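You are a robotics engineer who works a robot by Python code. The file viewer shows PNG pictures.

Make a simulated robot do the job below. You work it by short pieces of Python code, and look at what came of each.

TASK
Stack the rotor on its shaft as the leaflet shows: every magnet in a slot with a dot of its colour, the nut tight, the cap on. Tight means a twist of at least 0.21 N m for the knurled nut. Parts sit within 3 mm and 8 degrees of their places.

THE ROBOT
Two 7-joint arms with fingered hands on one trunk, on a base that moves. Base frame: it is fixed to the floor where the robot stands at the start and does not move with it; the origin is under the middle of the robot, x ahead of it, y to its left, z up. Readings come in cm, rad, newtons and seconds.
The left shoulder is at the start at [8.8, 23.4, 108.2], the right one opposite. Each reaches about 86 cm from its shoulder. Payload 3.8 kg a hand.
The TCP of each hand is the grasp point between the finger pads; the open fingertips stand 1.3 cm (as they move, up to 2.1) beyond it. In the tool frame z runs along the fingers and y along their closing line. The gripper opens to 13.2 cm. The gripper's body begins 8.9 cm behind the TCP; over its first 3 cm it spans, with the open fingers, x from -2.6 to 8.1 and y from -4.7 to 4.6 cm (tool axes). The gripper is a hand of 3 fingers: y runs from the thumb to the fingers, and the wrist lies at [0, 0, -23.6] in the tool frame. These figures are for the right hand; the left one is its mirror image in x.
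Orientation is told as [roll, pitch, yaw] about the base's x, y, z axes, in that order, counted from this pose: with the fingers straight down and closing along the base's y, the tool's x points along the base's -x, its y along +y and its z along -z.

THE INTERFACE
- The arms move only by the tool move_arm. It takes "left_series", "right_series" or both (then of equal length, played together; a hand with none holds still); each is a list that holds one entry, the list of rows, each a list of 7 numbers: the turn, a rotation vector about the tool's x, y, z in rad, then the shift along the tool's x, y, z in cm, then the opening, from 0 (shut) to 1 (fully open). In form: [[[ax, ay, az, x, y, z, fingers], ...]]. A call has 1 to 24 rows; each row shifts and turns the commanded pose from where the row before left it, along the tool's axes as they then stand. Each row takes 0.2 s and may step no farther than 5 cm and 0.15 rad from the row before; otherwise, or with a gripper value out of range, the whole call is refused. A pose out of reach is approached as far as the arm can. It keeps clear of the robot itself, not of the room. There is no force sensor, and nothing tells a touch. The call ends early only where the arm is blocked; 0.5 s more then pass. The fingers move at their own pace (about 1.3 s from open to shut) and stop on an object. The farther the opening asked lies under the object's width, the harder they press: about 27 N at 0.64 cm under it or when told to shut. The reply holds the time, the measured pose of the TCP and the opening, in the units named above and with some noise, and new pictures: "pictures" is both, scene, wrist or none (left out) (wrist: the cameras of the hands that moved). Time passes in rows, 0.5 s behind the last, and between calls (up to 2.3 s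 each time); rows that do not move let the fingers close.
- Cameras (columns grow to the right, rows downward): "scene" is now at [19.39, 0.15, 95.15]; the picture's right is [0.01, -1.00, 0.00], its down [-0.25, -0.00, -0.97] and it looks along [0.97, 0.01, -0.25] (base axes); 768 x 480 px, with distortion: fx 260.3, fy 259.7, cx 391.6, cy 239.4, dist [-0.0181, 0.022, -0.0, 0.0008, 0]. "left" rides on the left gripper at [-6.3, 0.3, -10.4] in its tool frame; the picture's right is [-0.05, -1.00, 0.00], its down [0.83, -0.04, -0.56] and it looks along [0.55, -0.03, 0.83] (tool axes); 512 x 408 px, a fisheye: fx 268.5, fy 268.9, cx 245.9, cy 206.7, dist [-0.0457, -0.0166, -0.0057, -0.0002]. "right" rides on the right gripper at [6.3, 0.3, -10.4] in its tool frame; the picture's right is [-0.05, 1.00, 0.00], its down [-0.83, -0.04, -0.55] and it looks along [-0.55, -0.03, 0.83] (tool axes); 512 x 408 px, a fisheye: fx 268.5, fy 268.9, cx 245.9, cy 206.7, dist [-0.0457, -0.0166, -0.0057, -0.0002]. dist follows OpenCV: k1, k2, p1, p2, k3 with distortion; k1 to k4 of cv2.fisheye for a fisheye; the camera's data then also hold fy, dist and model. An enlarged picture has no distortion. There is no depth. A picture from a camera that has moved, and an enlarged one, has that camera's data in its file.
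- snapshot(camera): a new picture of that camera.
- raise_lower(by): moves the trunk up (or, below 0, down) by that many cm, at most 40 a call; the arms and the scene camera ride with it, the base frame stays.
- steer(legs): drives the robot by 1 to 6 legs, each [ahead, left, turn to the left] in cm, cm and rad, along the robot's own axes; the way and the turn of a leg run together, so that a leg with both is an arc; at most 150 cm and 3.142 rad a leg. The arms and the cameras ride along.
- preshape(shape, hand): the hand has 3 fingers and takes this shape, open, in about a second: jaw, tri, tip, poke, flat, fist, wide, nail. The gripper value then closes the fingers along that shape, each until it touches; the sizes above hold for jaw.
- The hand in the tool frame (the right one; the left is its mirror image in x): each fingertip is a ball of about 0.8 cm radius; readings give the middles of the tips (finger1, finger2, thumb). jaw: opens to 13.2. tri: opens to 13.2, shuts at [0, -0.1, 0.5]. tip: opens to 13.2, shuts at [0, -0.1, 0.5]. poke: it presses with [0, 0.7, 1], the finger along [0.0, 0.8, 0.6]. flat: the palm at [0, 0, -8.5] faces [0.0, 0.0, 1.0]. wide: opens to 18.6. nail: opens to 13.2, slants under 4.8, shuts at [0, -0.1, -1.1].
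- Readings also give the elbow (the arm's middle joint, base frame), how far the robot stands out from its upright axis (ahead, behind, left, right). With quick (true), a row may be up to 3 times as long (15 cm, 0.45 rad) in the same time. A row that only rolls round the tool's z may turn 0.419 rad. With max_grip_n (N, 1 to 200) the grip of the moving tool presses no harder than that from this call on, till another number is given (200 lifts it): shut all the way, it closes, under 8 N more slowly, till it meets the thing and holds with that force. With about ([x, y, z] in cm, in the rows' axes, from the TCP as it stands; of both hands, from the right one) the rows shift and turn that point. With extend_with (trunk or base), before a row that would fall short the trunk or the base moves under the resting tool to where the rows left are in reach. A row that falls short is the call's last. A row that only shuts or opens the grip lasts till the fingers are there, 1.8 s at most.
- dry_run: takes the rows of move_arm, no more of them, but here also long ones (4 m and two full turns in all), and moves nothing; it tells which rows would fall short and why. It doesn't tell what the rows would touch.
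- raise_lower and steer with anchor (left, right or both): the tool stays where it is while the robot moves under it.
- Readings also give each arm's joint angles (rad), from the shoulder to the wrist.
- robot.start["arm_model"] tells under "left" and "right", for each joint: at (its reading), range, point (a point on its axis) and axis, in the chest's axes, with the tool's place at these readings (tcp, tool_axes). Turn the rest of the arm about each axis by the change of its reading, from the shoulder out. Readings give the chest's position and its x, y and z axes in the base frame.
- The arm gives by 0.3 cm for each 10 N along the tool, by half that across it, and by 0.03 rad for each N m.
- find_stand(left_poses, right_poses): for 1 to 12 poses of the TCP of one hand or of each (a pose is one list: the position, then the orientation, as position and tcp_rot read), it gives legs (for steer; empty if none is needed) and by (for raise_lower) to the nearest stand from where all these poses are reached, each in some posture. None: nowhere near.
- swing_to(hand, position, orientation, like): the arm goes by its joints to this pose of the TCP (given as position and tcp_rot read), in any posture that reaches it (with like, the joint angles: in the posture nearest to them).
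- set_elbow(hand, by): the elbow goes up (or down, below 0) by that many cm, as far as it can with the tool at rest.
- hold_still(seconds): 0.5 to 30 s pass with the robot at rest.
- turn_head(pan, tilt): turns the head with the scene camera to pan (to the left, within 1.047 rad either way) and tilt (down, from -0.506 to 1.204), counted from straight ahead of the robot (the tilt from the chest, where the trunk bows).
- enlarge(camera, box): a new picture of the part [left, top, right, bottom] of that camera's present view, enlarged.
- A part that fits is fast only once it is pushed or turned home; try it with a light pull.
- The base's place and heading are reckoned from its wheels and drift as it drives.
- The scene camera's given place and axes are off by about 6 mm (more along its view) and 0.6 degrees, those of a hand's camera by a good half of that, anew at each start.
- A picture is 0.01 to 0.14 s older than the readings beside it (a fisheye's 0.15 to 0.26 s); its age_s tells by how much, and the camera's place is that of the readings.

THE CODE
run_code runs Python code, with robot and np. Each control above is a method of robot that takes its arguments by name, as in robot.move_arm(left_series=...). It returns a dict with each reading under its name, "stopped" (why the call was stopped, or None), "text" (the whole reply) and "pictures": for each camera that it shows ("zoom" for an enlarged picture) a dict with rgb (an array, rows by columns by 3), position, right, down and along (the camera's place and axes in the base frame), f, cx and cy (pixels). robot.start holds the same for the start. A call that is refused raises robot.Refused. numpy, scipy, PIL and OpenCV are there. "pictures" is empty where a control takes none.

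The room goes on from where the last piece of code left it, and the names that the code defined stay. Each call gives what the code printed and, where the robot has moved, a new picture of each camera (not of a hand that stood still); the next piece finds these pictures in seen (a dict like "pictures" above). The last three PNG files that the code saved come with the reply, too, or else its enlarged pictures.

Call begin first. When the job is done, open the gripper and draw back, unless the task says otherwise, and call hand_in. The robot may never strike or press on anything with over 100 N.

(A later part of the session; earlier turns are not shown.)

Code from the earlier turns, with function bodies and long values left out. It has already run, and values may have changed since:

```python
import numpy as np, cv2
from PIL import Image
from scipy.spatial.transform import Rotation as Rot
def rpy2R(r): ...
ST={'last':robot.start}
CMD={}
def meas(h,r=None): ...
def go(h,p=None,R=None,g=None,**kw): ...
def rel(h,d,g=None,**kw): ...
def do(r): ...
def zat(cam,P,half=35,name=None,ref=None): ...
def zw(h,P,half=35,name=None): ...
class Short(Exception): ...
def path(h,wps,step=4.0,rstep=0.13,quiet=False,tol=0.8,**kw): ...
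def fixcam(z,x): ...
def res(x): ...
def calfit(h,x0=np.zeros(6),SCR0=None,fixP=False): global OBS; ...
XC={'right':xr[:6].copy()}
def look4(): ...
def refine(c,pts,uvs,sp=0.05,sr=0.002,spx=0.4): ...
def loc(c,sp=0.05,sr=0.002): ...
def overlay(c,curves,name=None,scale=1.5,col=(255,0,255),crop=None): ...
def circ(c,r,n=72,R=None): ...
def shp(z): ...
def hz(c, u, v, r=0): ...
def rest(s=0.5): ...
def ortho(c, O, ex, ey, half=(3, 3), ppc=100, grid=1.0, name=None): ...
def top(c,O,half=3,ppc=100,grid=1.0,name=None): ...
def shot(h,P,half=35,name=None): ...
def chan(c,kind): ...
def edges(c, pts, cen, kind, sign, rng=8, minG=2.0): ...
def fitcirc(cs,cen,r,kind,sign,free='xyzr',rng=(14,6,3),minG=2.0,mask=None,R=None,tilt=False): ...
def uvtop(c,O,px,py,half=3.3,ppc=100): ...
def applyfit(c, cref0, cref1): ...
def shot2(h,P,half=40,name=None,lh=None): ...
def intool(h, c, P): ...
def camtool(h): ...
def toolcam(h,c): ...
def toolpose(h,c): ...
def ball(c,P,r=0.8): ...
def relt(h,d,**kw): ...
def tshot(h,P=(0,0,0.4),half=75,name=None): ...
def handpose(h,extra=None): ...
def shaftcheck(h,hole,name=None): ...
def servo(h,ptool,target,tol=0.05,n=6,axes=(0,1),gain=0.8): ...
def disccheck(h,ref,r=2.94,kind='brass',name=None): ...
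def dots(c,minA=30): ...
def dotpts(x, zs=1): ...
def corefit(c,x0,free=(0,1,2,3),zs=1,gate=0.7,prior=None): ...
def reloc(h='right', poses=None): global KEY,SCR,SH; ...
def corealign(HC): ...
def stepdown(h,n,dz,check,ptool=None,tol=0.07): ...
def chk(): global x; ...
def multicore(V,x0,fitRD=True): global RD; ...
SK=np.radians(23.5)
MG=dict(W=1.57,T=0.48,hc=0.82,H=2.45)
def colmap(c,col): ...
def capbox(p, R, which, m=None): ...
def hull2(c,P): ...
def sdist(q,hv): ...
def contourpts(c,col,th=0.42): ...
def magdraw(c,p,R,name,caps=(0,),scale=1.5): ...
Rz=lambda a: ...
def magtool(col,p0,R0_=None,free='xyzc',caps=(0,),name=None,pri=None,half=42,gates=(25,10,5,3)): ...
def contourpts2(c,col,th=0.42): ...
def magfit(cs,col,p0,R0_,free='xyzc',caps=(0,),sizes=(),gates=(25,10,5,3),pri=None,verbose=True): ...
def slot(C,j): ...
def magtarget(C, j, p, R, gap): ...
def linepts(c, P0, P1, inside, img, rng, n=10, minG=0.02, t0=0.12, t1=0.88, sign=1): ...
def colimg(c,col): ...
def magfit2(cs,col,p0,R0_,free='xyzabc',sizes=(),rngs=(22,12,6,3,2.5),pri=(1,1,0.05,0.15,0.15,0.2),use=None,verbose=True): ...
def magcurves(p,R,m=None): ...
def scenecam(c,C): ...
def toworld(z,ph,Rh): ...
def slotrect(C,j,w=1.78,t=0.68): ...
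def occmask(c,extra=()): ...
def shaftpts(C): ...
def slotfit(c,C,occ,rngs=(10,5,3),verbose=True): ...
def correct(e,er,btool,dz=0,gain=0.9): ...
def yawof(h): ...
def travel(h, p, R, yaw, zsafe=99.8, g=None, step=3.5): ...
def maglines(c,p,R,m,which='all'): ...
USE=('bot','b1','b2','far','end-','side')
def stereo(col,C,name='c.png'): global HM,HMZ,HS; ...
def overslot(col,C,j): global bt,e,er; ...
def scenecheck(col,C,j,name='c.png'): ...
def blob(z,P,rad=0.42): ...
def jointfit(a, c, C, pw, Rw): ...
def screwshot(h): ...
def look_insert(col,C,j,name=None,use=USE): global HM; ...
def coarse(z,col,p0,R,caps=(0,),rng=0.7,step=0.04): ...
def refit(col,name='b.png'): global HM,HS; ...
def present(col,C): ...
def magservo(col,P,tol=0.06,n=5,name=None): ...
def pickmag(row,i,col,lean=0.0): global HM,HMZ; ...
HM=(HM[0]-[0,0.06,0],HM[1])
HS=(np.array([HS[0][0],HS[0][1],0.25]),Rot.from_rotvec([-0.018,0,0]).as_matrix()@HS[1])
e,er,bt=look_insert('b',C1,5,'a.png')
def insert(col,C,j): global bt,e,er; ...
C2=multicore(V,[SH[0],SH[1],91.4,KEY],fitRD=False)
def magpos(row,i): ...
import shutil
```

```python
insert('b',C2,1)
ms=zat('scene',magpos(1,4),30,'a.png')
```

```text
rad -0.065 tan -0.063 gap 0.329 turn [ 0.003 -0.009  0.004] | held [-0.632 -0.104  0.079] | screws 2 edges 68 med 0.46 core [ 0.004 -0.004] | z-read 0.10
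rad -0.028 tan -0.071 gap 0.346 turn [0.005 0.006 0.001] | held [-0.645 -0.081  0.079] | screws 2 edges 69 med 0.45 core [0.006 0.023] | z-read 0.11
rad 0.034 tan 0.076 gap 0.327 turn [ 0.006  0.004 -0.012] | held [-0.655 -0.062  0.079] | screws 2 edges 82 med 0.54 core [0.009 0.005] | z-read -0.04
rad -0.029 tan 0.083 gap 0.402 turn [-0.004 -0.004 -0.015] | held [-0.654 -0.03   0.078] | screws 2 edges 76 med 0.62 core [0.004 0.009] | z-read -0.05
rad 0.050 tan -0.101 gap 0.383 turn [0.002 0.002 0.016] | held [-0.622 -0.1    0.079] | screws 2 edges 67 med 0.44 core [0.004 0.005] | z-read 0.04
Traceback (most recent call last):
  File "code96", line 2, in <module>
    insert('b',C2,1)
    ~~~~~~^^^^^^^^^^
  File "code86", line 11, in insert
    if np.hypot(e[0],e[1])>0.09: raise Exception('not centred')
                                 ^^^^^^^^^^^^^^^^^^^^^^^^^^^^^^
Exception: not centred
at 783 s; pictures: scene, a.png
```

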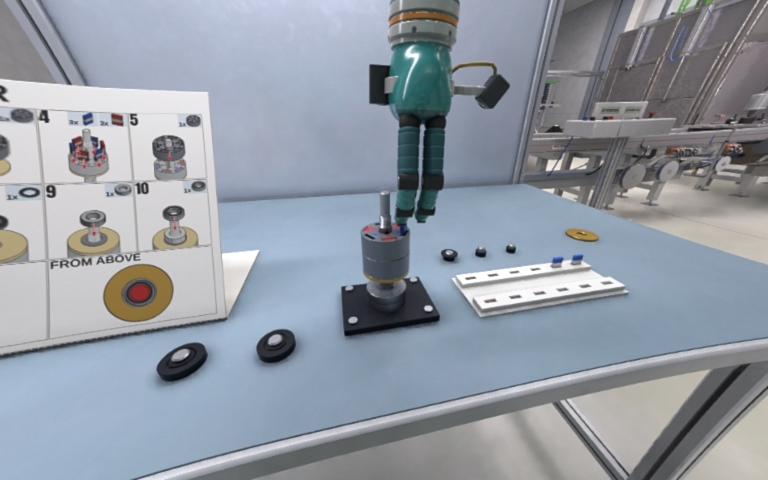

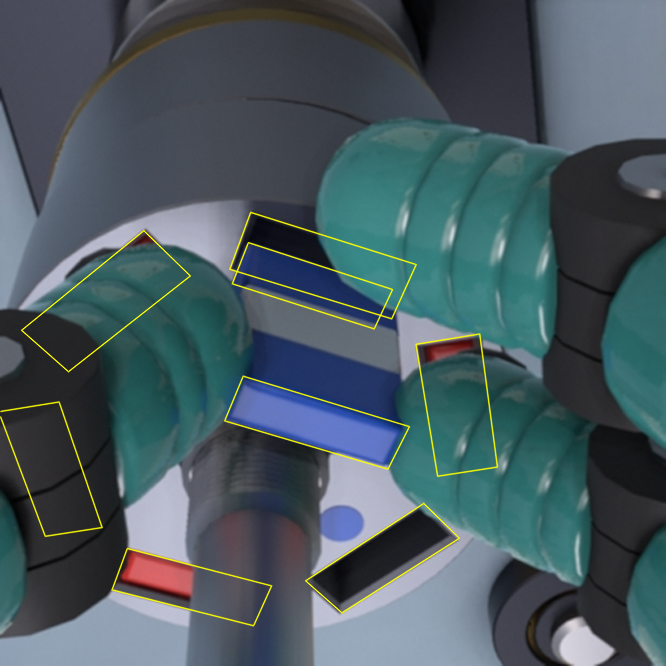

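```python
for k in range(6):
    correct(e,np.zeros(3),bt,dz=0,gain=0.4); e,er,bt=look_insert('b',C2,1,'a.png')
    if np.hypot(e[0],e[1])<0.065: break
insert('b',C2,1)
ms=zat('scene',magpos(1,4),30,'a.png')
```

```text
rad 0.038 tan -0.099 gap 0.379 turn [0.008 0.    0.019] | held [-0.637 -0.087  0.079] | screws 2 edges 63 med 0.46 core [0.007 0.002] | z-read 0.03
rad 0.012 tan -0.101 gap 0.378 turn [ 0.01  -0.002  0.01 ] | held [-0.616 -0.093  0.077] | screws 2 edges 66 med 0.53 core [0.009 0.005] | z-read 0.03
rad -0.015 tan -0.009 gap 0.373 turn [0.009 0.    0.011] | held [-0.619 -0.1    0.078] | screws 2 edges 77 med 0.56 core [-0.008  0.004] | z-read 0.05
rad 0.001 tan 0.042 gap 0.183 turn [0.002 0.002 0.002] | held [-0.63  -0.054  0.077] | screws 2 edges 73 med 0.53 core [-0.016  0.009] | z-read 0.05
rad 0.054 tan 0.078 gap -0.200 turn [-0.034  0.013 -0.016] | held [-0.619 -0.044  0.08 ] | screws 2 edges 65 med 0.46 core [0.005 0.02 ] | z-read 0.15
rad -0.054 tan -0.056 gap -0.472 turn [-0.004  0.002  0.004] | held [-0.615 -0.108  0.077] | screws 2 edges 51 med 0.57 core [ 0.019 -0.01 ] | z-read -0.02
rad 0.037 tan 0.071 gap -0.929 turn [-0.02   0.003  0.004] | held [-0.62  -0.042  0.078] | screws 2 edges 41 med 0.71 core [ 0.041 -0.002] | z-read 0.01
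at 796 s; pictures: scene, right, b.png, c.png, a.png
```

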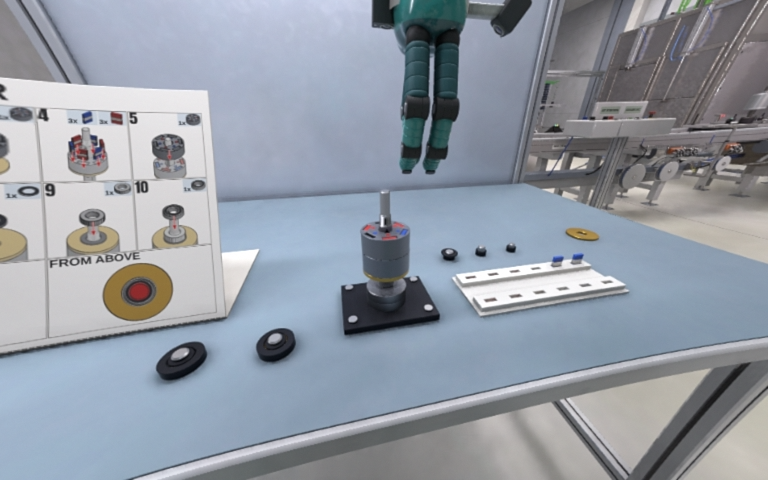

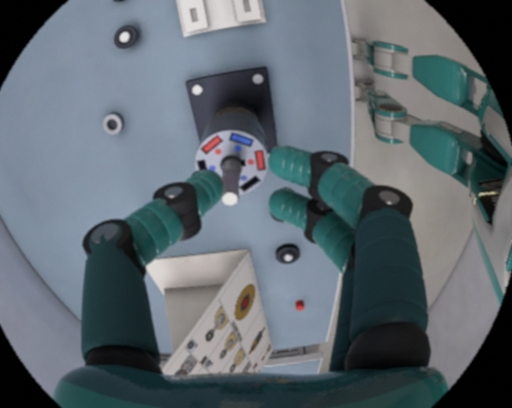

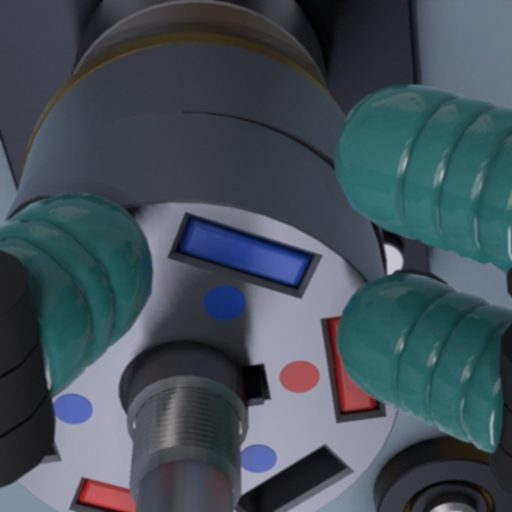

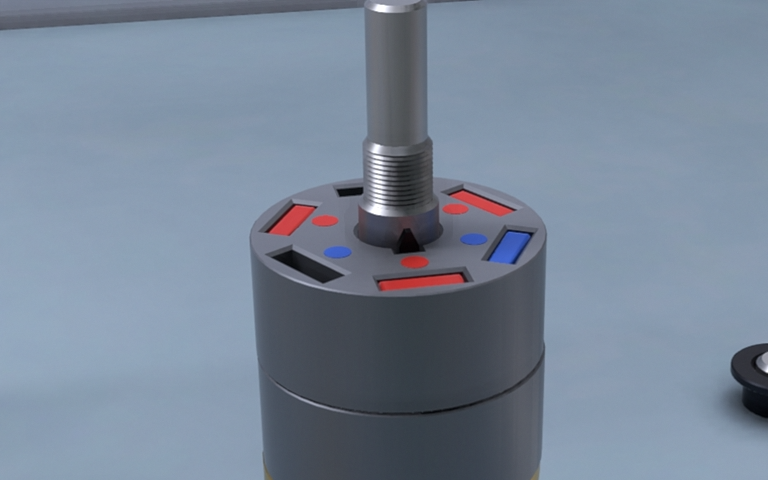

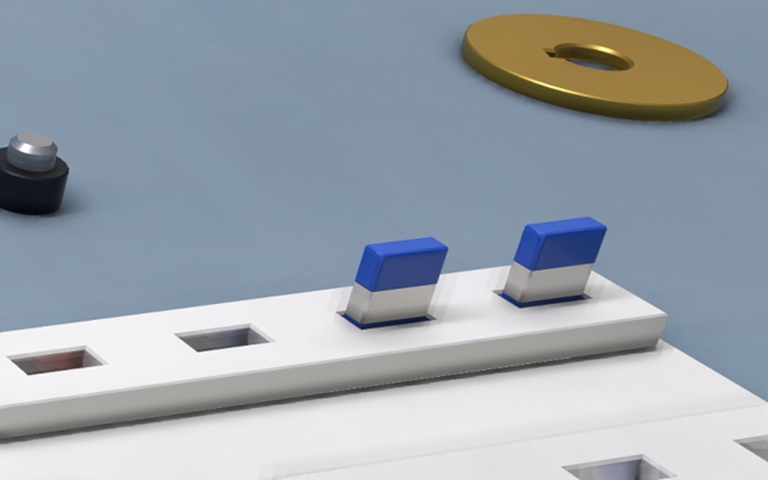

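```python
def insert(col,C,j):
    global e,er,bt
    for gap,tol in [(0.35,0.08),(0.15,0.07)]:
        for k in range(8):
            if np.hypot(e[0],e[1])<tol and abs(-e[2]-gap)<0.14 and np.abs(er).max()<0.025: break
            correct(e,er*(0.7 if np.abs(er).max()>0.015 else 0),bt,dz=(e[2]+gap)*(0.85 if abs(e[2]+gap)>0.08 else 0),gain=0.7 if k==0 else 0.5); e,er,bt=look_insert(col,C,j,'a.png')
        else:
            if np.hypot(e[0],e[1])>0.09: raise Exception('not centred')
    x0=HM[0][0]; last=max(-0.75,-(HS[0][2]+0.77))
    for gap in [-0.2,(last-0.2)/2,last]:
        correct(e,np.zeros(3),bt,dz=e[2]+gap,gain=0.4)
        e,er,bt=look_insert(col,C,j,'a.png',use=USE if gap>-0.3 else ('b1','b2','far','end-'))
        if abs(HM[0][0]-x0)>0.09 or np.abs(er).max()>0.07 or np.hypot(e[0],e[1])>0.2: raise Exception('jam?')
    if e[2]<0.4: raise Exception('not deep')
    go('right',g=0.16,quiet=True); rest(1.0)
    tshot('right',[-0.9,0,2.0],58,'b.png')
    s,a=slot(C,j); rel('right',[0.3*np.cos(a),0.3*np.sin(a),1.2],quiet=True)
    go('right',[CMD['right']['p'][0],CMD['right']['p'][1],99.8],step=2.5,quiet=True); rest()
    zat('scene',shp(C[2]-0.3),40,'c.png')
pickmag(1,4,'b'); present('b',C2); overslot('b',C2,3)
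```

```text
tray [-0.686  0.263  1.785] 0.52 [-0.026  0.013]
tray [-0.513  0.022  1.72 ] 0.53 [ 0.027 -0.028]
tray [-0.549 -0.093  1.72 ] 0.54 [-0.009  0.017]
tray [-0.466 -0.081  0.785] 0.52 [-0.006 -0.011]
tray [-0.559  0.049  0.82 ] 0.52 [-0.019 -0.001]
tray [-0.602 -0.049  0.77 ] 0.52 [ 0.018 -0.019]
tray [-0.619 -0.133  0.03 ] 0.5 [0.001 0.017]
tray [-0.565 -0.001 -0.01 ] 0.49 [-0.025  0.029]
held [-0.62  0.11  0.  ] 0.38 1.01 [[1.18, 0.53, 0.26], [-1.23, 1.39, 0.51], [-0.01, -1.2, 0.29]]
mag [-0.562  0.018  0.012] dturn [0.044 0.004 0.017] {} bot:10/-0.3 b1:12/-0.3 b2:12/0.1 far:12/0.2 end-:6/3.5 side:5/0.4
handpose [ 51.555 -10.935  94.655] [ 0.006 -0.004  2.519] rms 0.10667926398411799 reading [ 51.45 -10.81  94.56]
scene dots 5 [ 0.125 -0.164  0.072] 0.39
mag [ 51.018 -10.602  94.559] dturn [-0.009  0.001  0.002] {} bot:10/-0.0 b1:12/-0.1 b2:12/-0.1 far:12/-0.1 end-:7/-0.4 side:6/2.8 bot:12/-0.0 b1:12/-0.1 b2:12/-0.6 far:12/-0.3 end-:7/-0.2 side:7/1.7 sidef:7/-0.3
stereo in tool [-0.63   0.042  0.098] [0.036 0.009 0.015]
rad -0.240 tan 0.074 gap 1.054 turn [-0.004  0.004  0.002] | held [-0.634  0.114  0.099] | screws 3 edges 62 med 0.28 core [-0.016 -0.003] | z-read 0.06
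rad -0.059 tan 0.084 gap 0.364 turn [ 0.003  0.006 -0.017] | held [-0.63   0.12   0.098] | screws 3 edges 59 med 0.28 core [-0.006  0.004] | z-read 0.09
at 825 s; pictures: scene, right, b.png, a.png, c.png
```

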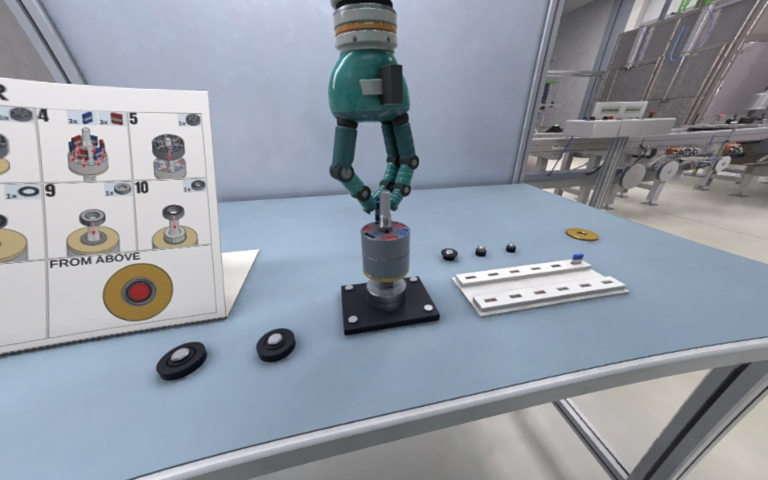

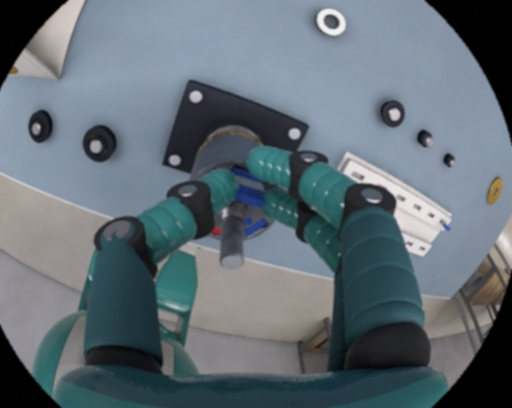

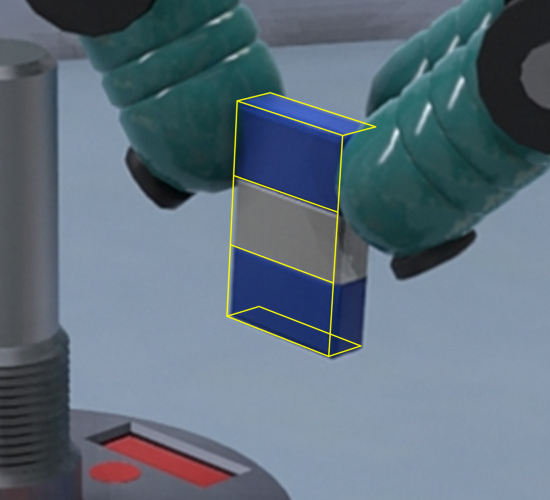

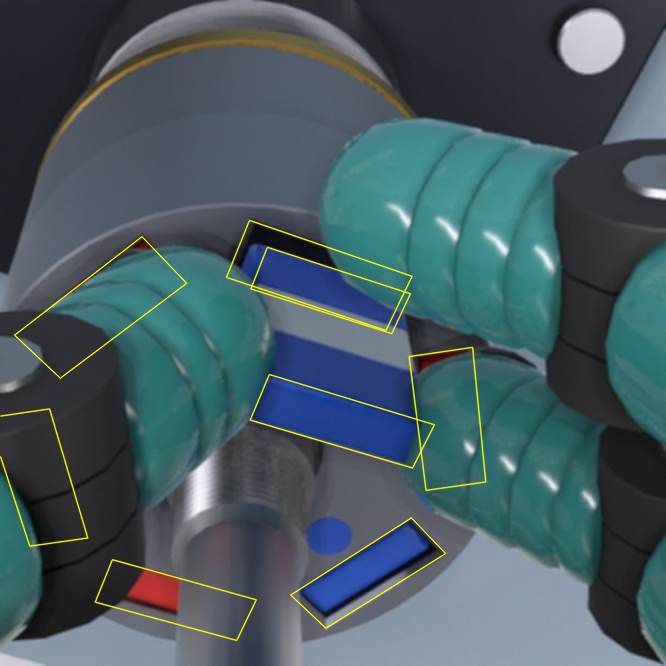

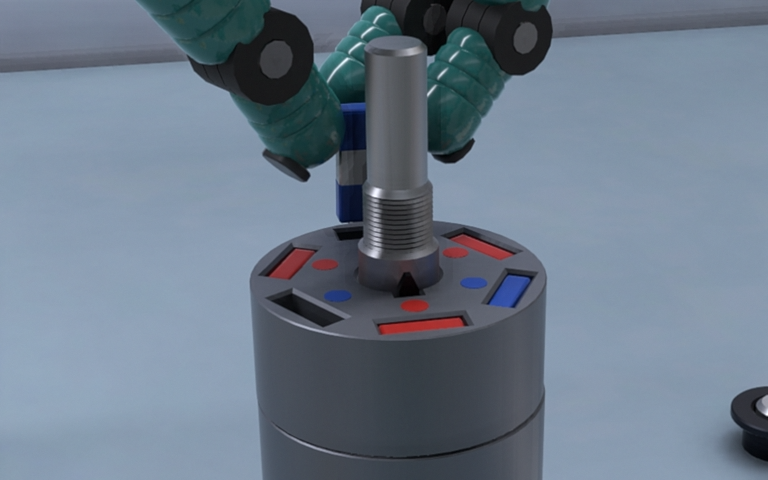

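```python
HS=(HS[0],Rot.from_rotvec(0.04*np.array([np.cos(SK),np.sin(SK),0])).as_matrix()@HS[1])
e,er,bt=look_insert('b',C2,3,'b.png')
correct(e,er,bt,dz=0,gain=0.7); e,er,bt=look_insert('b',C2,3,'a.png')
zat('scene',shp(C2[2]+0.9),35,'c.png');
```

```text
rad -0.056 tan -0.040 gap 0.363 turn [-0.041  0.004  0.006] | held [-0.624  0.104  0.099] | screws 3 edges 58 med 0.31 core [-0.007  0.004] | z-read 0.09
rad 0.023 tan -0.004 gap 0.379 turn [ 0.008 -0.003 -0.009] | held [-0.605  0.012  0.098] | screws 3 edges 65 med 0.38 core [-0.016  0.001] | z-read 0.03
at 826 s; pictures: scene, b.png, a.png, c.png
```

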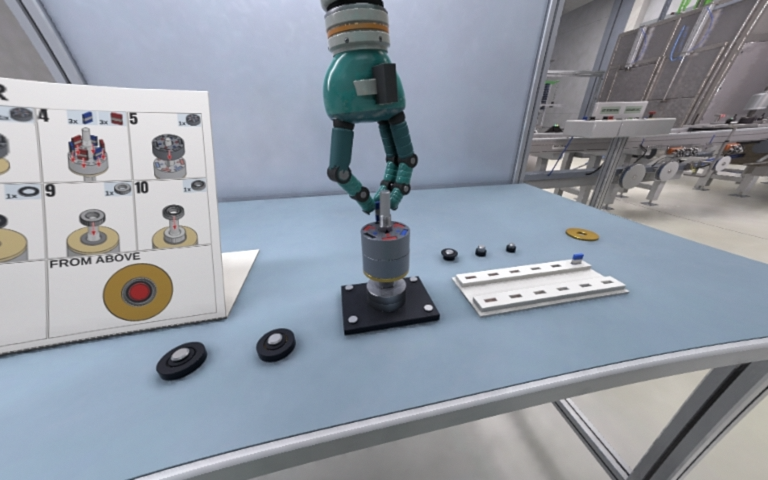

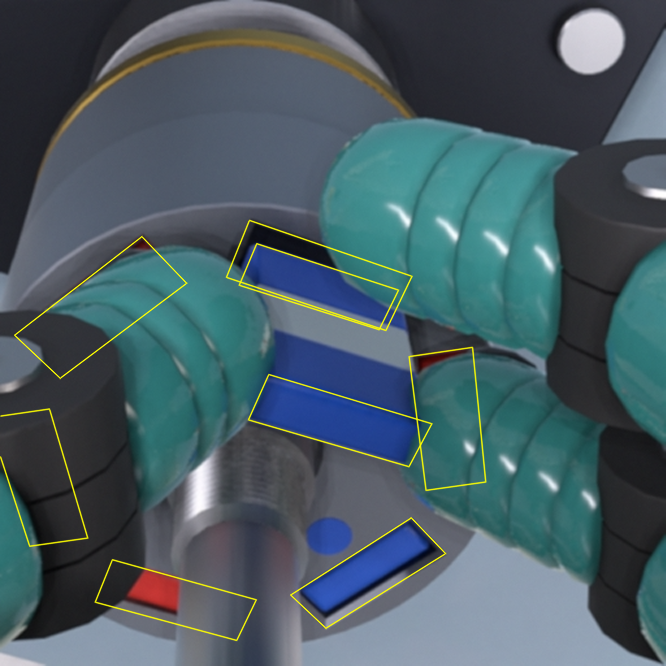

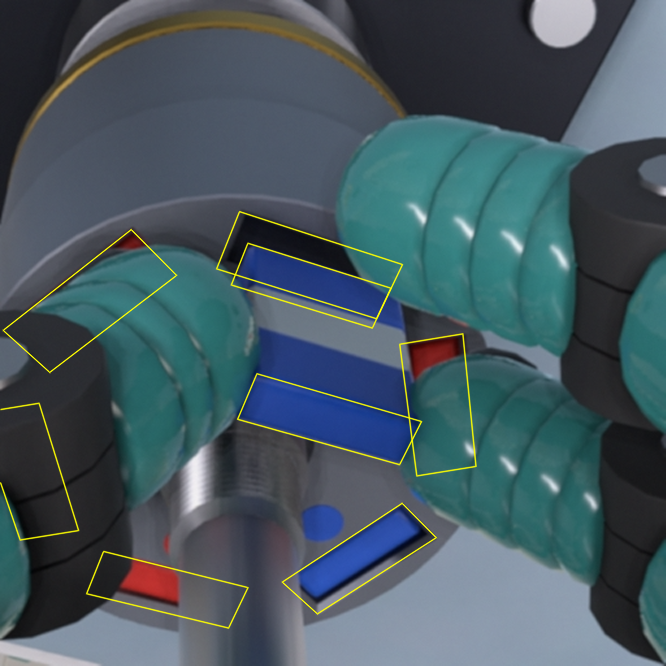

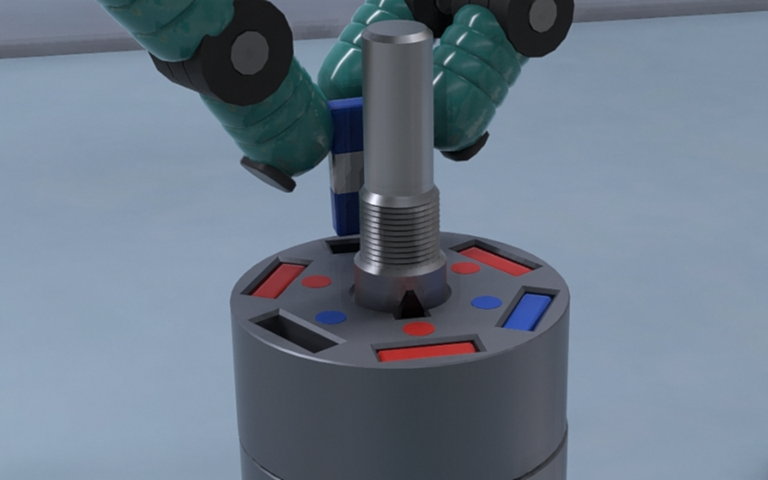

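```python
_ml=maglines
def maglines(c,p,R,m,which='all'):
    L=_ml(c,p,R,m); v=R.T@(c['position']-p); T=m['T']/2*np.sign(v[0]); W=m['W']/2; H=m['H']
    if v[1]*-1>W and abs(v[2])>abs(v[0]): L.append((np.array([T,-W,-H+0.02]),np.array([-T*0.3,-W,-H+0.02]),np.array([T,0,-H+0.3]),'sideb'))
    return L
HS=(HS[0],Rot.from_rotvec(-0.02*np.array([np.cos(SK),np.sin(SK),0])).as_matrix()@HS[1])
_mf=magfit2
def look_insert(col,C,j,name=None,use=USE):
    global HM
    a=screwshot('right'); ph,Rh=toolpose('right',a)
    z=tshot('right',[-0.9,0,2.0],58)
    p,R,m=magfit2([z],col,[HM[0][0],HM[0][1],HS[0][2]],HS[1],rngs=(12,8,4,2.5),pri=(0.5,0.5,0.015,0.025 if 'side' in use else 0.008,0.015,0.03),use=use,verbose=VB); HM=(p,R)
    c,C2,info=jointfit(a,toworld(z,ph,Rh),C,ph+Rh@p,Rh@R)
    ph,Rh=toolpose('right',c); pw=ph+Rh@p; Rw=Rh@R
    s,a=slot(C2,j); b=pw-Rw[:,2]*MG['H']; o=np.array([np.cos(a),np.sin(a),0]); tt=np.array([-o[1],o[0],0])
    sg=np.sign(Rw[:,0]@o); Rd=np.array([o*sg,np.cross([0,0,1],o*sg),[0,0,1]]).T; er=Rot.from_matrix(Rd@Rw.T).as_rotvec()
    e=s-b; print('rad %.3f tan %.3f gap %.3f'%(e@o,e@tt,-e[2]),'turn',er,'| held',p,'bottom',Rh.T@(b-ph),'|',info)
    if name: overlay(c,[slotrect(C2,k) for k in range(6)]+magcurves(pw,Rw)[:2],name,1.3,col=(255,255,0))
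    return e,er,Rh.T@(b-ph)
VB=True
for nm in ['a.png','b.png','c.png']:
    e,er,bt=look_insert('b',C2,3,nm); rest()
```

```text
mag [-0.604  0.01   0.098] dturn [ 0.007  0.014 -0.012] {} bot:12/-0.3 b1:12/-0.3 b2:12/0.1 far:12/0.1 end-:7/0.1 side:6/-2.7 sideb:7/-0.1
rad 0.022 tan 0.018 gap 0.379 turn [ 0.018 -0.003 -0.013] | held [-0.604  0.01   0.098] bottom [-0.533 -0.138  2.492] | screws 3 edges 65 med 0.37 core [-0.017  0.002]
mag [-0.609  0.056  0.096] dturn [0.014 0.019 0.003] {} bot:4/-0.7 b1:9/-0.0 b2:11/-0.2 far:12/-0.2 end-:3/0.2 side:3/-0.2 sideb:7/-0.2
rad -0.006 tan 0.026 gap 0.403 turn [0.01  0.002 0.001] | held [-0.609  0.056  0.096] bottom [-0.522 -0.107  2.489] | screws 3 edges 60 med 0.36 core [-0.015 -0.001]
mag [-0.624  0.084  0.096] dturn [0.035 0.026 0.009] {} bot:6/-0.6 b1:12/-0.1 b2:12/-0.0 far:12/-0.1 end-:7/0.7 side:1/-2.2 sideb:7/-0.3
rad -0.003 tan 0.017 gap 0.399 turn [-0.012 -0.001  0.008] | held [-0.624  0.084  0.096] bottom [-0.52  -0.13   2.485] | screws 3 edges 62 med 0.39 core [-0.019  0.003]
at 827 s; pictures: scene, a.png, b.png, c.png
```

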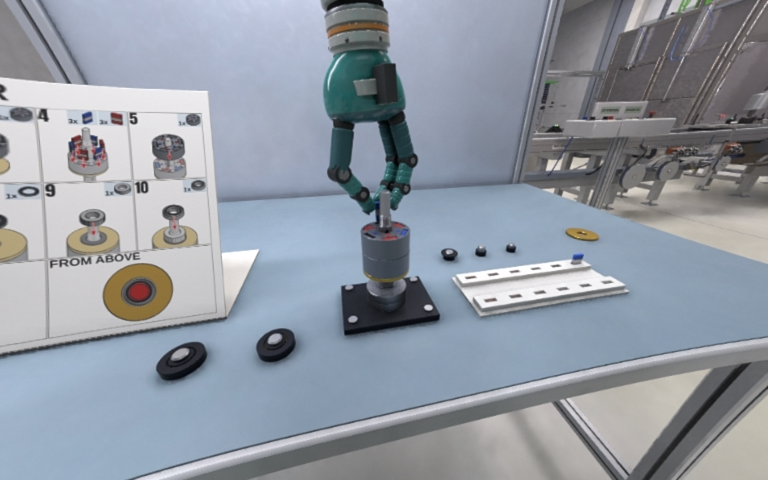

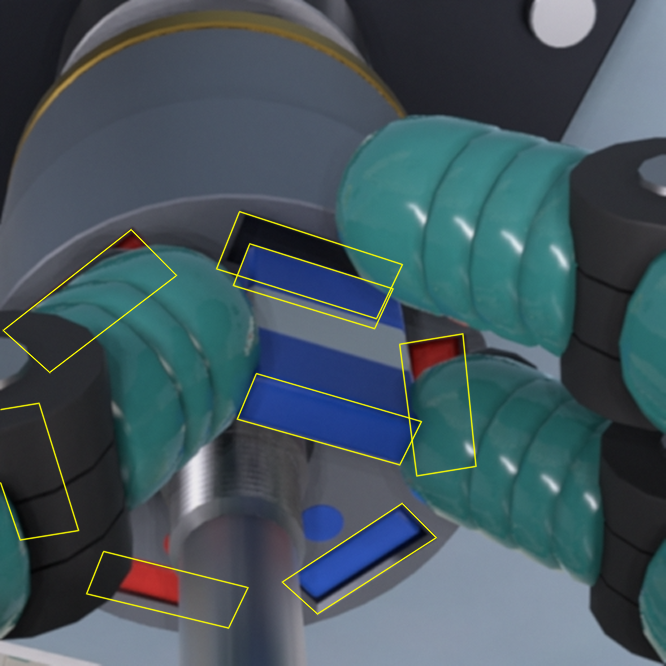

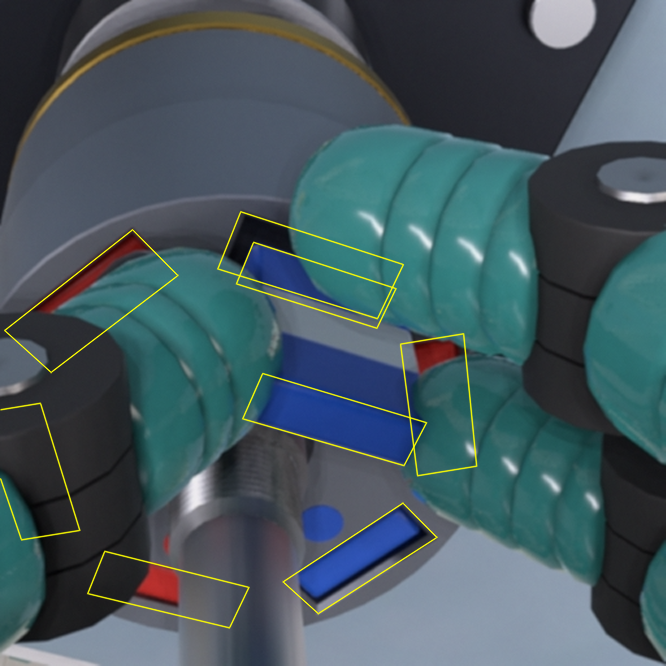

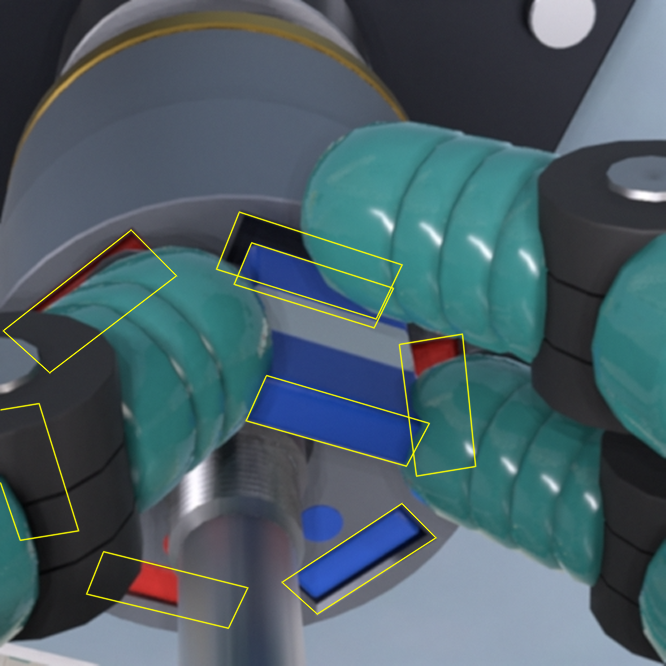

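```python
VB=False
HS=(HS[0],Rot.from_rotvec([0.015,0.015,0]).as_matrix()@HS[1])
insert('b',C2,3)
pickmag(1,5,'b'); present('b',C2); overslot('b',C2,5)
```

```text
rad 0.001 tan 0.057 gap 0.173 turn [ 0.03  -0.003 -0.009] | held [-0.595  0.036  0.099] bottom [-0.534 -0.084  2.496] | screws 3 edges 57 med 0.21 core [ 0.006 -0.003]
rad -0.011 tan 0.024 gap 0.173 turn [-0.038  0.008  0.005] | held [-0.63   0.097  0.098] bottom [-0.513 -0.117  2.485] | screws 3 edges 61 med 0.39 core [-0.006 -0.012]
rad 0.010 tan -0.043 gap 0.156 turn [ 0.033  0.    -0.021] | held [-0.582  0.005  0.099] bottom [-0.513 -0.114  2.495] | screws 3 edges 59 med 0.24 core [-0.003  0.001]
rad -0.017 tan -0.020 gap 0.190 turn [ 0.025  0.001 -0.01 ] | held [-0.584  0.012  0.099] bottom [-0.529 -0.072  2.497] | screws 3 edges 63 med 0.26 core [-0.007 -0.01 ]
rad 0.033 tan -0.016 gap 0.171 turn [ 0.005 -0.003 -0.001] | held [-0.585  0.013  0.099] bottom [-0.525 -0.07   2.497] | screws 3 edges 64 med 0.35 core [-0.008 -0.018]
rad -0.019 tan 0.032 gap -0.216 turn [ 0.002 -0.012 -0.005] | held [-0.585  0.01   0.099] bottom [-0.539 -0.095  2.496] | screws 3 edges 50 med 0.26 core [0.003 0.001]
rad -0.017 tan -0.091 gap -0.460 turn [-0.035  0.012  0.019] | held [-0.581  0.003  0.096] bottom [-0.449 -0.157  2.487] | screws 3 edges 42 med 0.36 core [ 0.    -0.003]
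rad -0.013 tan -0.100 gap -0.678 turn [-0.035  0.014  0.022] | held [-0.579  0.002  0.096] bottom [-0.441 -0.156  2.487] | screws 3 edges 43 med 0.44 core [0.003 0.003]
tray [-0.596  0.165  1.685] 0.52 [-0.016  0.035]
tray [-0.503  0.044  1.685] 0.53 [-0.003 -0.006]
tray [-0.576 -0.02   1.675] 0.53 [0.004 0.01 ]
tray [-0.521 -0.072  0.845] 0.52 [-0.021 -0.002]
tray [-0.594 -0.132  0.035] 0.52 [-0.014  0.018]
tray [-0.552  0.012  0.005] 0.51 [-0.012  0.002]
held [-0.58  0.03  0.  ] 0.37 1.07 [[1.26, 0.71, 0.28], [-1.19, 1.41, 0.43], [0.0, -1.34, 0.36]]
mag [-0.533 -0.038  0.004] dturn [ 0.01  -0.017  0.038] {} bot:4/-0.4 b1:12/-0.2 b2:12/0.1 far:12/0.2 end-:5/20.8 side:4/-2.2 sideb:7/-0.1
handpose [ 51.374 -10.912  94.758] [-0.002 -0.001  2.522] rms 0.06082106783186503 reading [ 51.32 -10.9   94.65]
scene dots 5 [ 0.136 -0.16   0.076] 0.45
mag [ 50.81  -10.636  94.726] dturn [ 0.026 -0.052 -0.029] {} bot:4/-0.2 b1:12/-0.1 b2:12/0.1 far:12/0.1 end-:7/1.5 side:4/0.0 sideb:7/-2.6 bot:12/0.1 b1:12/-0.3 b2:12/-0.4 far:10/-0.5 end-:7/0.4 side:7/0.2 sidef:7/0.3
stereo in tool [-0.619  0.102  0.032] [0.063 0.009 0.066]
rad 0.223 tan 0.097 gap 1.108 turn [ 0.006 -0.009  0.011] | held [-0.626  0.051  0.031] bottom [-0.597 -0.126  2.425] | screws 3 edges 76 med 0.38 core [ 0.006 -0.004]
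rad -0.022 tan 0.039 gap 0.390 turn [0.01  0.    0.003] | held [-0.627  0.052  0.031] bottom [-0.591 -0.134  2.424] | screws 3 edges 71 med 0.46 core [ 0.007 -0.022]
at 874 s; pictures: scene, right, b.png, a.png, c.png
```

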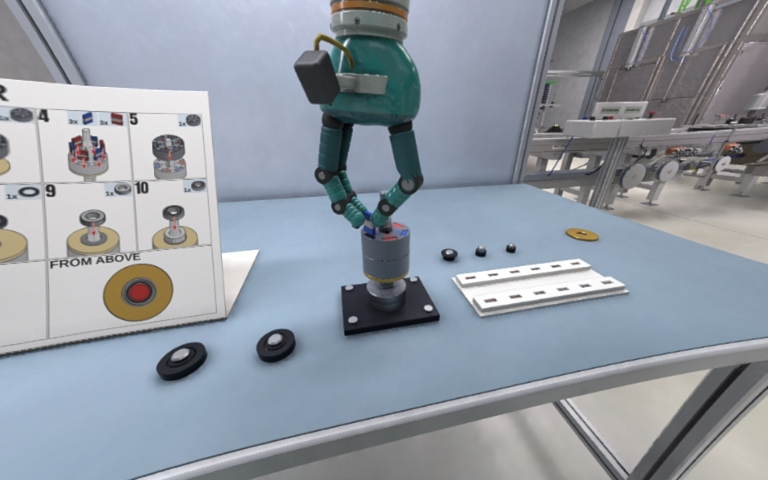

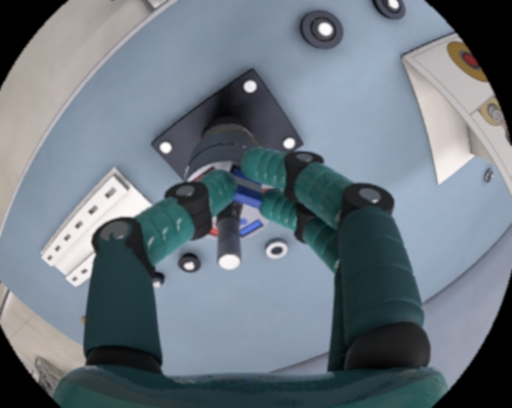

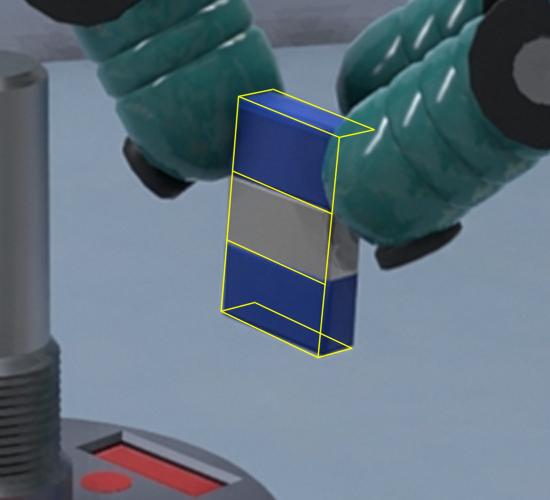

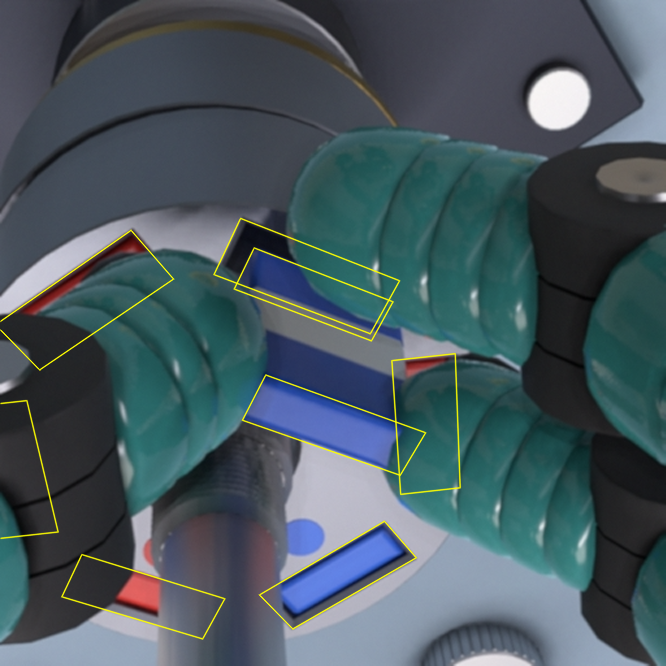

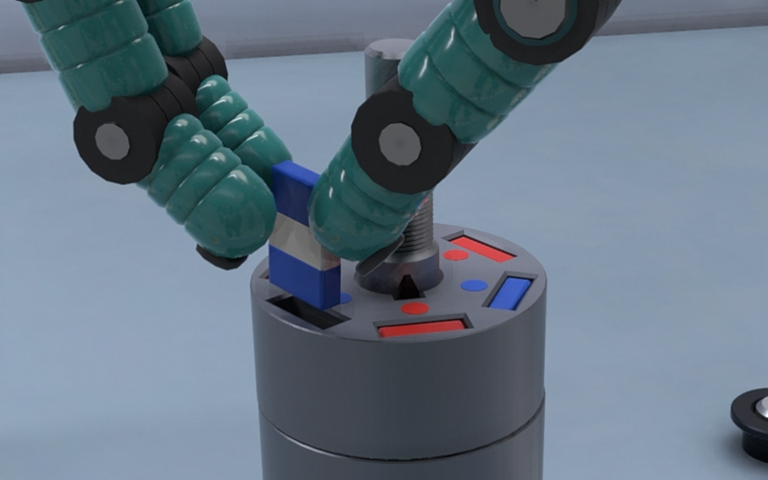

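```python
stereo('b',C2,'b.png'); e,er,bt=look_insert('b',C2,5)
correct(e,er*0.8,bt,dz=e[2]+0.38,gain=0.7)
stereo('b',C2,'b.png'); e,er,bt=look_insert('b',C2,5,'a.png')
```

```text
handpose [46.855 -4.626 94.18 ] [ 0.071 -0.019 -0.545] rms 0.29337895120614965 reading [46.63 -4.44 94.07]
scene dots 3 [ 0.106 -0.14   0.121] 0.52
mag [47.483 -4.94  94.056] dturn [ 0.026 -0.027  0.012] {} bot:3/-0.3 b1:12/-0.2 b2:12/-0.0 far:12/0.1 end-:7/0.1 side:5/3.4 sideb:7/-1.3 bot:12/-0.1 b1:12/-0.3 b2:11/-0.6 far:9/-0.0 sidef:5/0.4 side:7/-0.2
stereo in tool [-0.698  0.047  0.141] [0.041 0.004 0.065]
rad 0.021 tan 0.064 gap 0.281 turn [ 0.004 -0.004  0.004] | held [-0.692  0.039  0.139] bottom [-0.639 -0.14   2.532] | screws 3 edges 71 med 0.45 core [ 0.007 -0.022]
handpose [46.729 -4.674 94.255] [ 0.078 -0.017 -0.545] rms 0.2821218871745055 reading [46.61 -4.57 94.15]
scene dots 3 [ 0.107 -0.137  0.116] 0.49
mag [47.32  -4.968 94.19 ] dturn [ 0.008 -0.022  0.003] {} bot:4/-0.3 b1:12/-0.1 b2:12/-0.0 far:12/0.1 end-:7/0.1 side:5/1.5 sideb:7/-4.3 bot:12/0.1 b1:12/-0.3 b2:11/-0.7 far:9/-0.1 sidef:5/0.2 side:7/-0.1
stereo in tool [-0.657  0.049  0.08 ] [0.057 0.005 0.074]
rad -0.038 tan -0.060 gap 0.435 turn [ 0.001 -0.001  0.006] | held [-0.656  0.048  0.078] bottom [-0.611 -0.139  2.471] | screws 3 edges 75 med 0.45 core [-0.008 -0.018]
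at 875 s; pictures: scene, b.png, a.png
```

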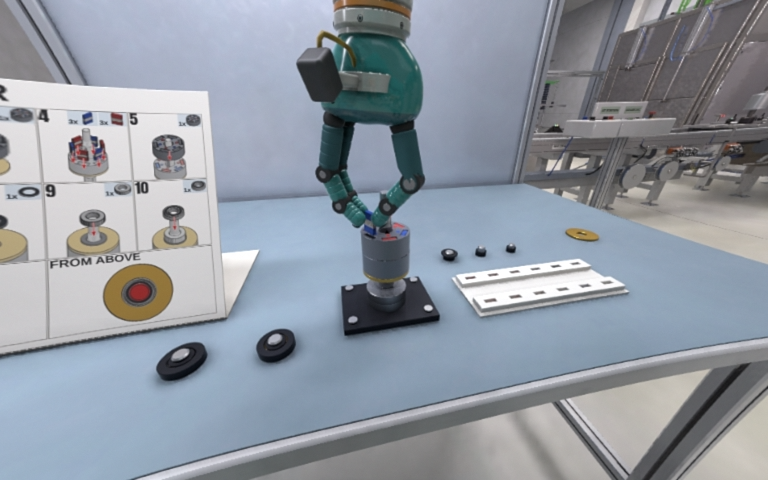

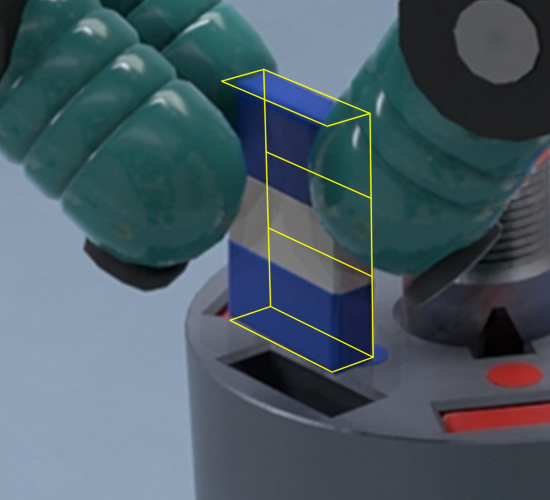

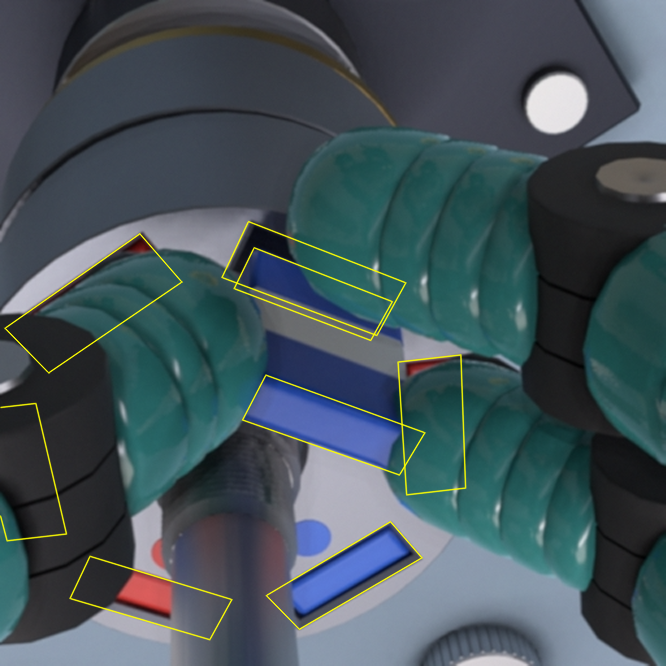

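```python
insert('b',C2,5)
travel('right',shp(0)+[-2,-2,0],rpy2R([0,0,1.0]),1.0,zsafe=101,g=0.6); rest()
zz=shot('right',shp(91.4),45,'a.png')
```

```text
rad 0.029 tan 0.135 gap 0.203 turn [0.    0.001 0.004] | held [-0.654  0.046  0.078] bottom [-0.613 -0.135  2.471] | screws 3 edges 69 med 0.44 core [ 0.006 -0.005]
rad -0.066 tan 0.059 gap 0.193 turn [0.001 0.    0.006] | held [-0.656  0.047  0.078] bottom [-0.612 -0.136  2.471] | screws 3 edges 63 med 0.43 core [-0.009 -0.012]
rad 0.017 tan -0.010 gap 0.191 turn [-0.     0.     0.005] | held [-0.656  0.048  0.078] bottom [-0.613 -0.135  2.471] | screws 3 edges 65 med 0.43 core [-0.    -0.011]
rad -0.004 tan 0.051 gap -0.205 turn [-0.025  0.021 -0.008] | held [-0.658  0.051  0.079] bottom [-0.628 -0.054  2.476] | screws 3 edges 56 med 0.44 core [-0.001 -0.018]
rad -0.007 tan 0.036 gap -0.440 turn [-0.018  0.01   0.   ] | held [-0.658  0.054  0.078] bottom [-0.616 -0.078  2.474] | screws 3 edges 45 med 0.44 core [ 0.01  -0.018]
rad 0.009 tan 0.053 gap -0.822 turn [-0.022  0.006  0.009] | held [-0.66   0.06   0.077] bottom [-0.605 -0.069  2.473] | screws 3 edges 45 med 0.59 core [-0.013 -0.032]
at 895 s; pictures: scene, right, b.png, c.png, a.png
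```

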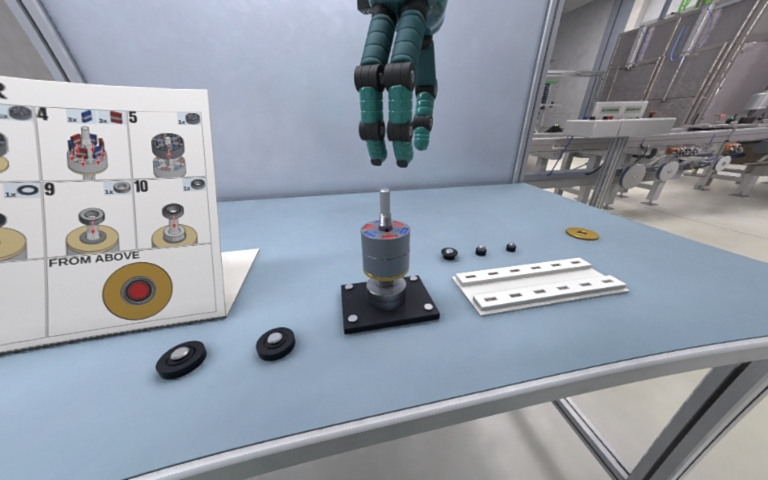

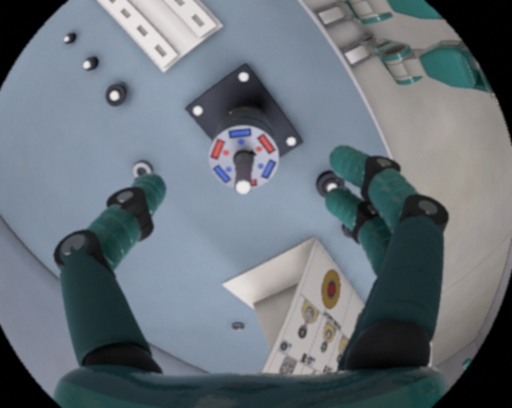

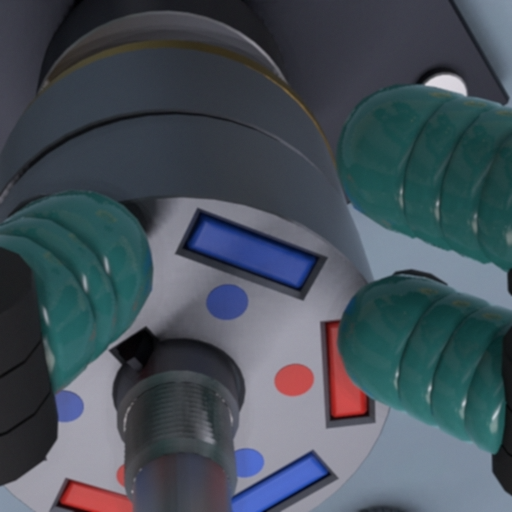

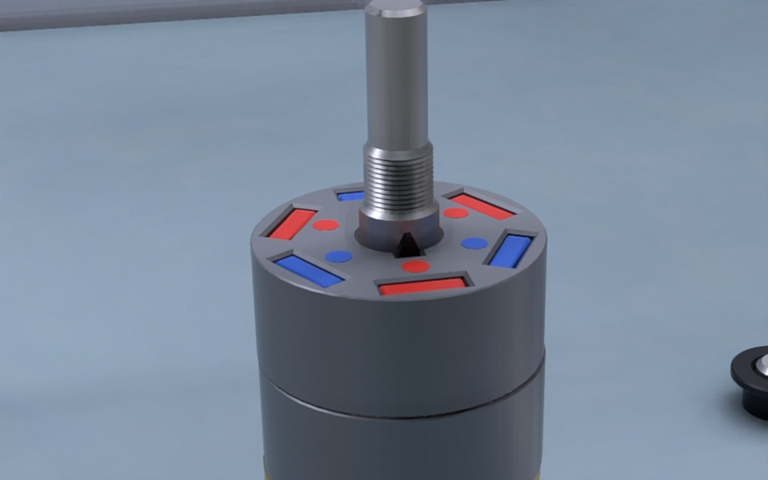

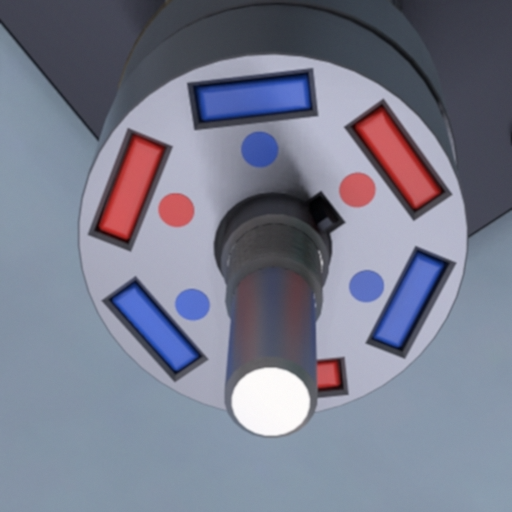

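```python
travel('right',[44,-19,0],rpy2R([0,0,np.pi-0.42]),np.pi-0.42,zsafe=101); go('right',[44,-19,100],quiet=True)
do(robot.preshape(shape='nail',hand='right')); CMD['right']['g']=1.0; rest(1)
ims=[]
for g in [0.52,0.46,0.40,0.25]:
    go('right',g=g,max_grip_n=200,quiet=True); rest(1.5); print(g,ST['last']['right_width'],ST['last']['right_fingertips'])
    p,R=meas('right'); c=fixcam(zat('scene',p+[0,0,1],50),XC['scene'])
    ims.append(ortho(c,p+R@[0,0,-1],R[:,1],-R[:,2],(7,2.6),70,1))
Image.fromarray(np.vstack(ims)).save('a.png')
```

```text
0.52 6.86 [[1.15, 4.26, 0.35], [-1.18, 4.25, 0.34], [0.01, -4.34, 0.21]]
0.46 5.88 [[1.12, 3.74, -0.28], [-1.18, 3.84, -0.2], [-0.05, -3.92, -0.29]]
0.4 5.19 [[1.19, 3.41, -0.87], [-1.25, 3.41, -0.81], [0.05, -3.49, -0.89]]
0.25 3.18 [[1.14, 2.39, -1.14], [-1.21, 2.44, -1.1], [-0.06, -2.57, -1.13]]
at 912 s; pictures: scene, right, a.png
```

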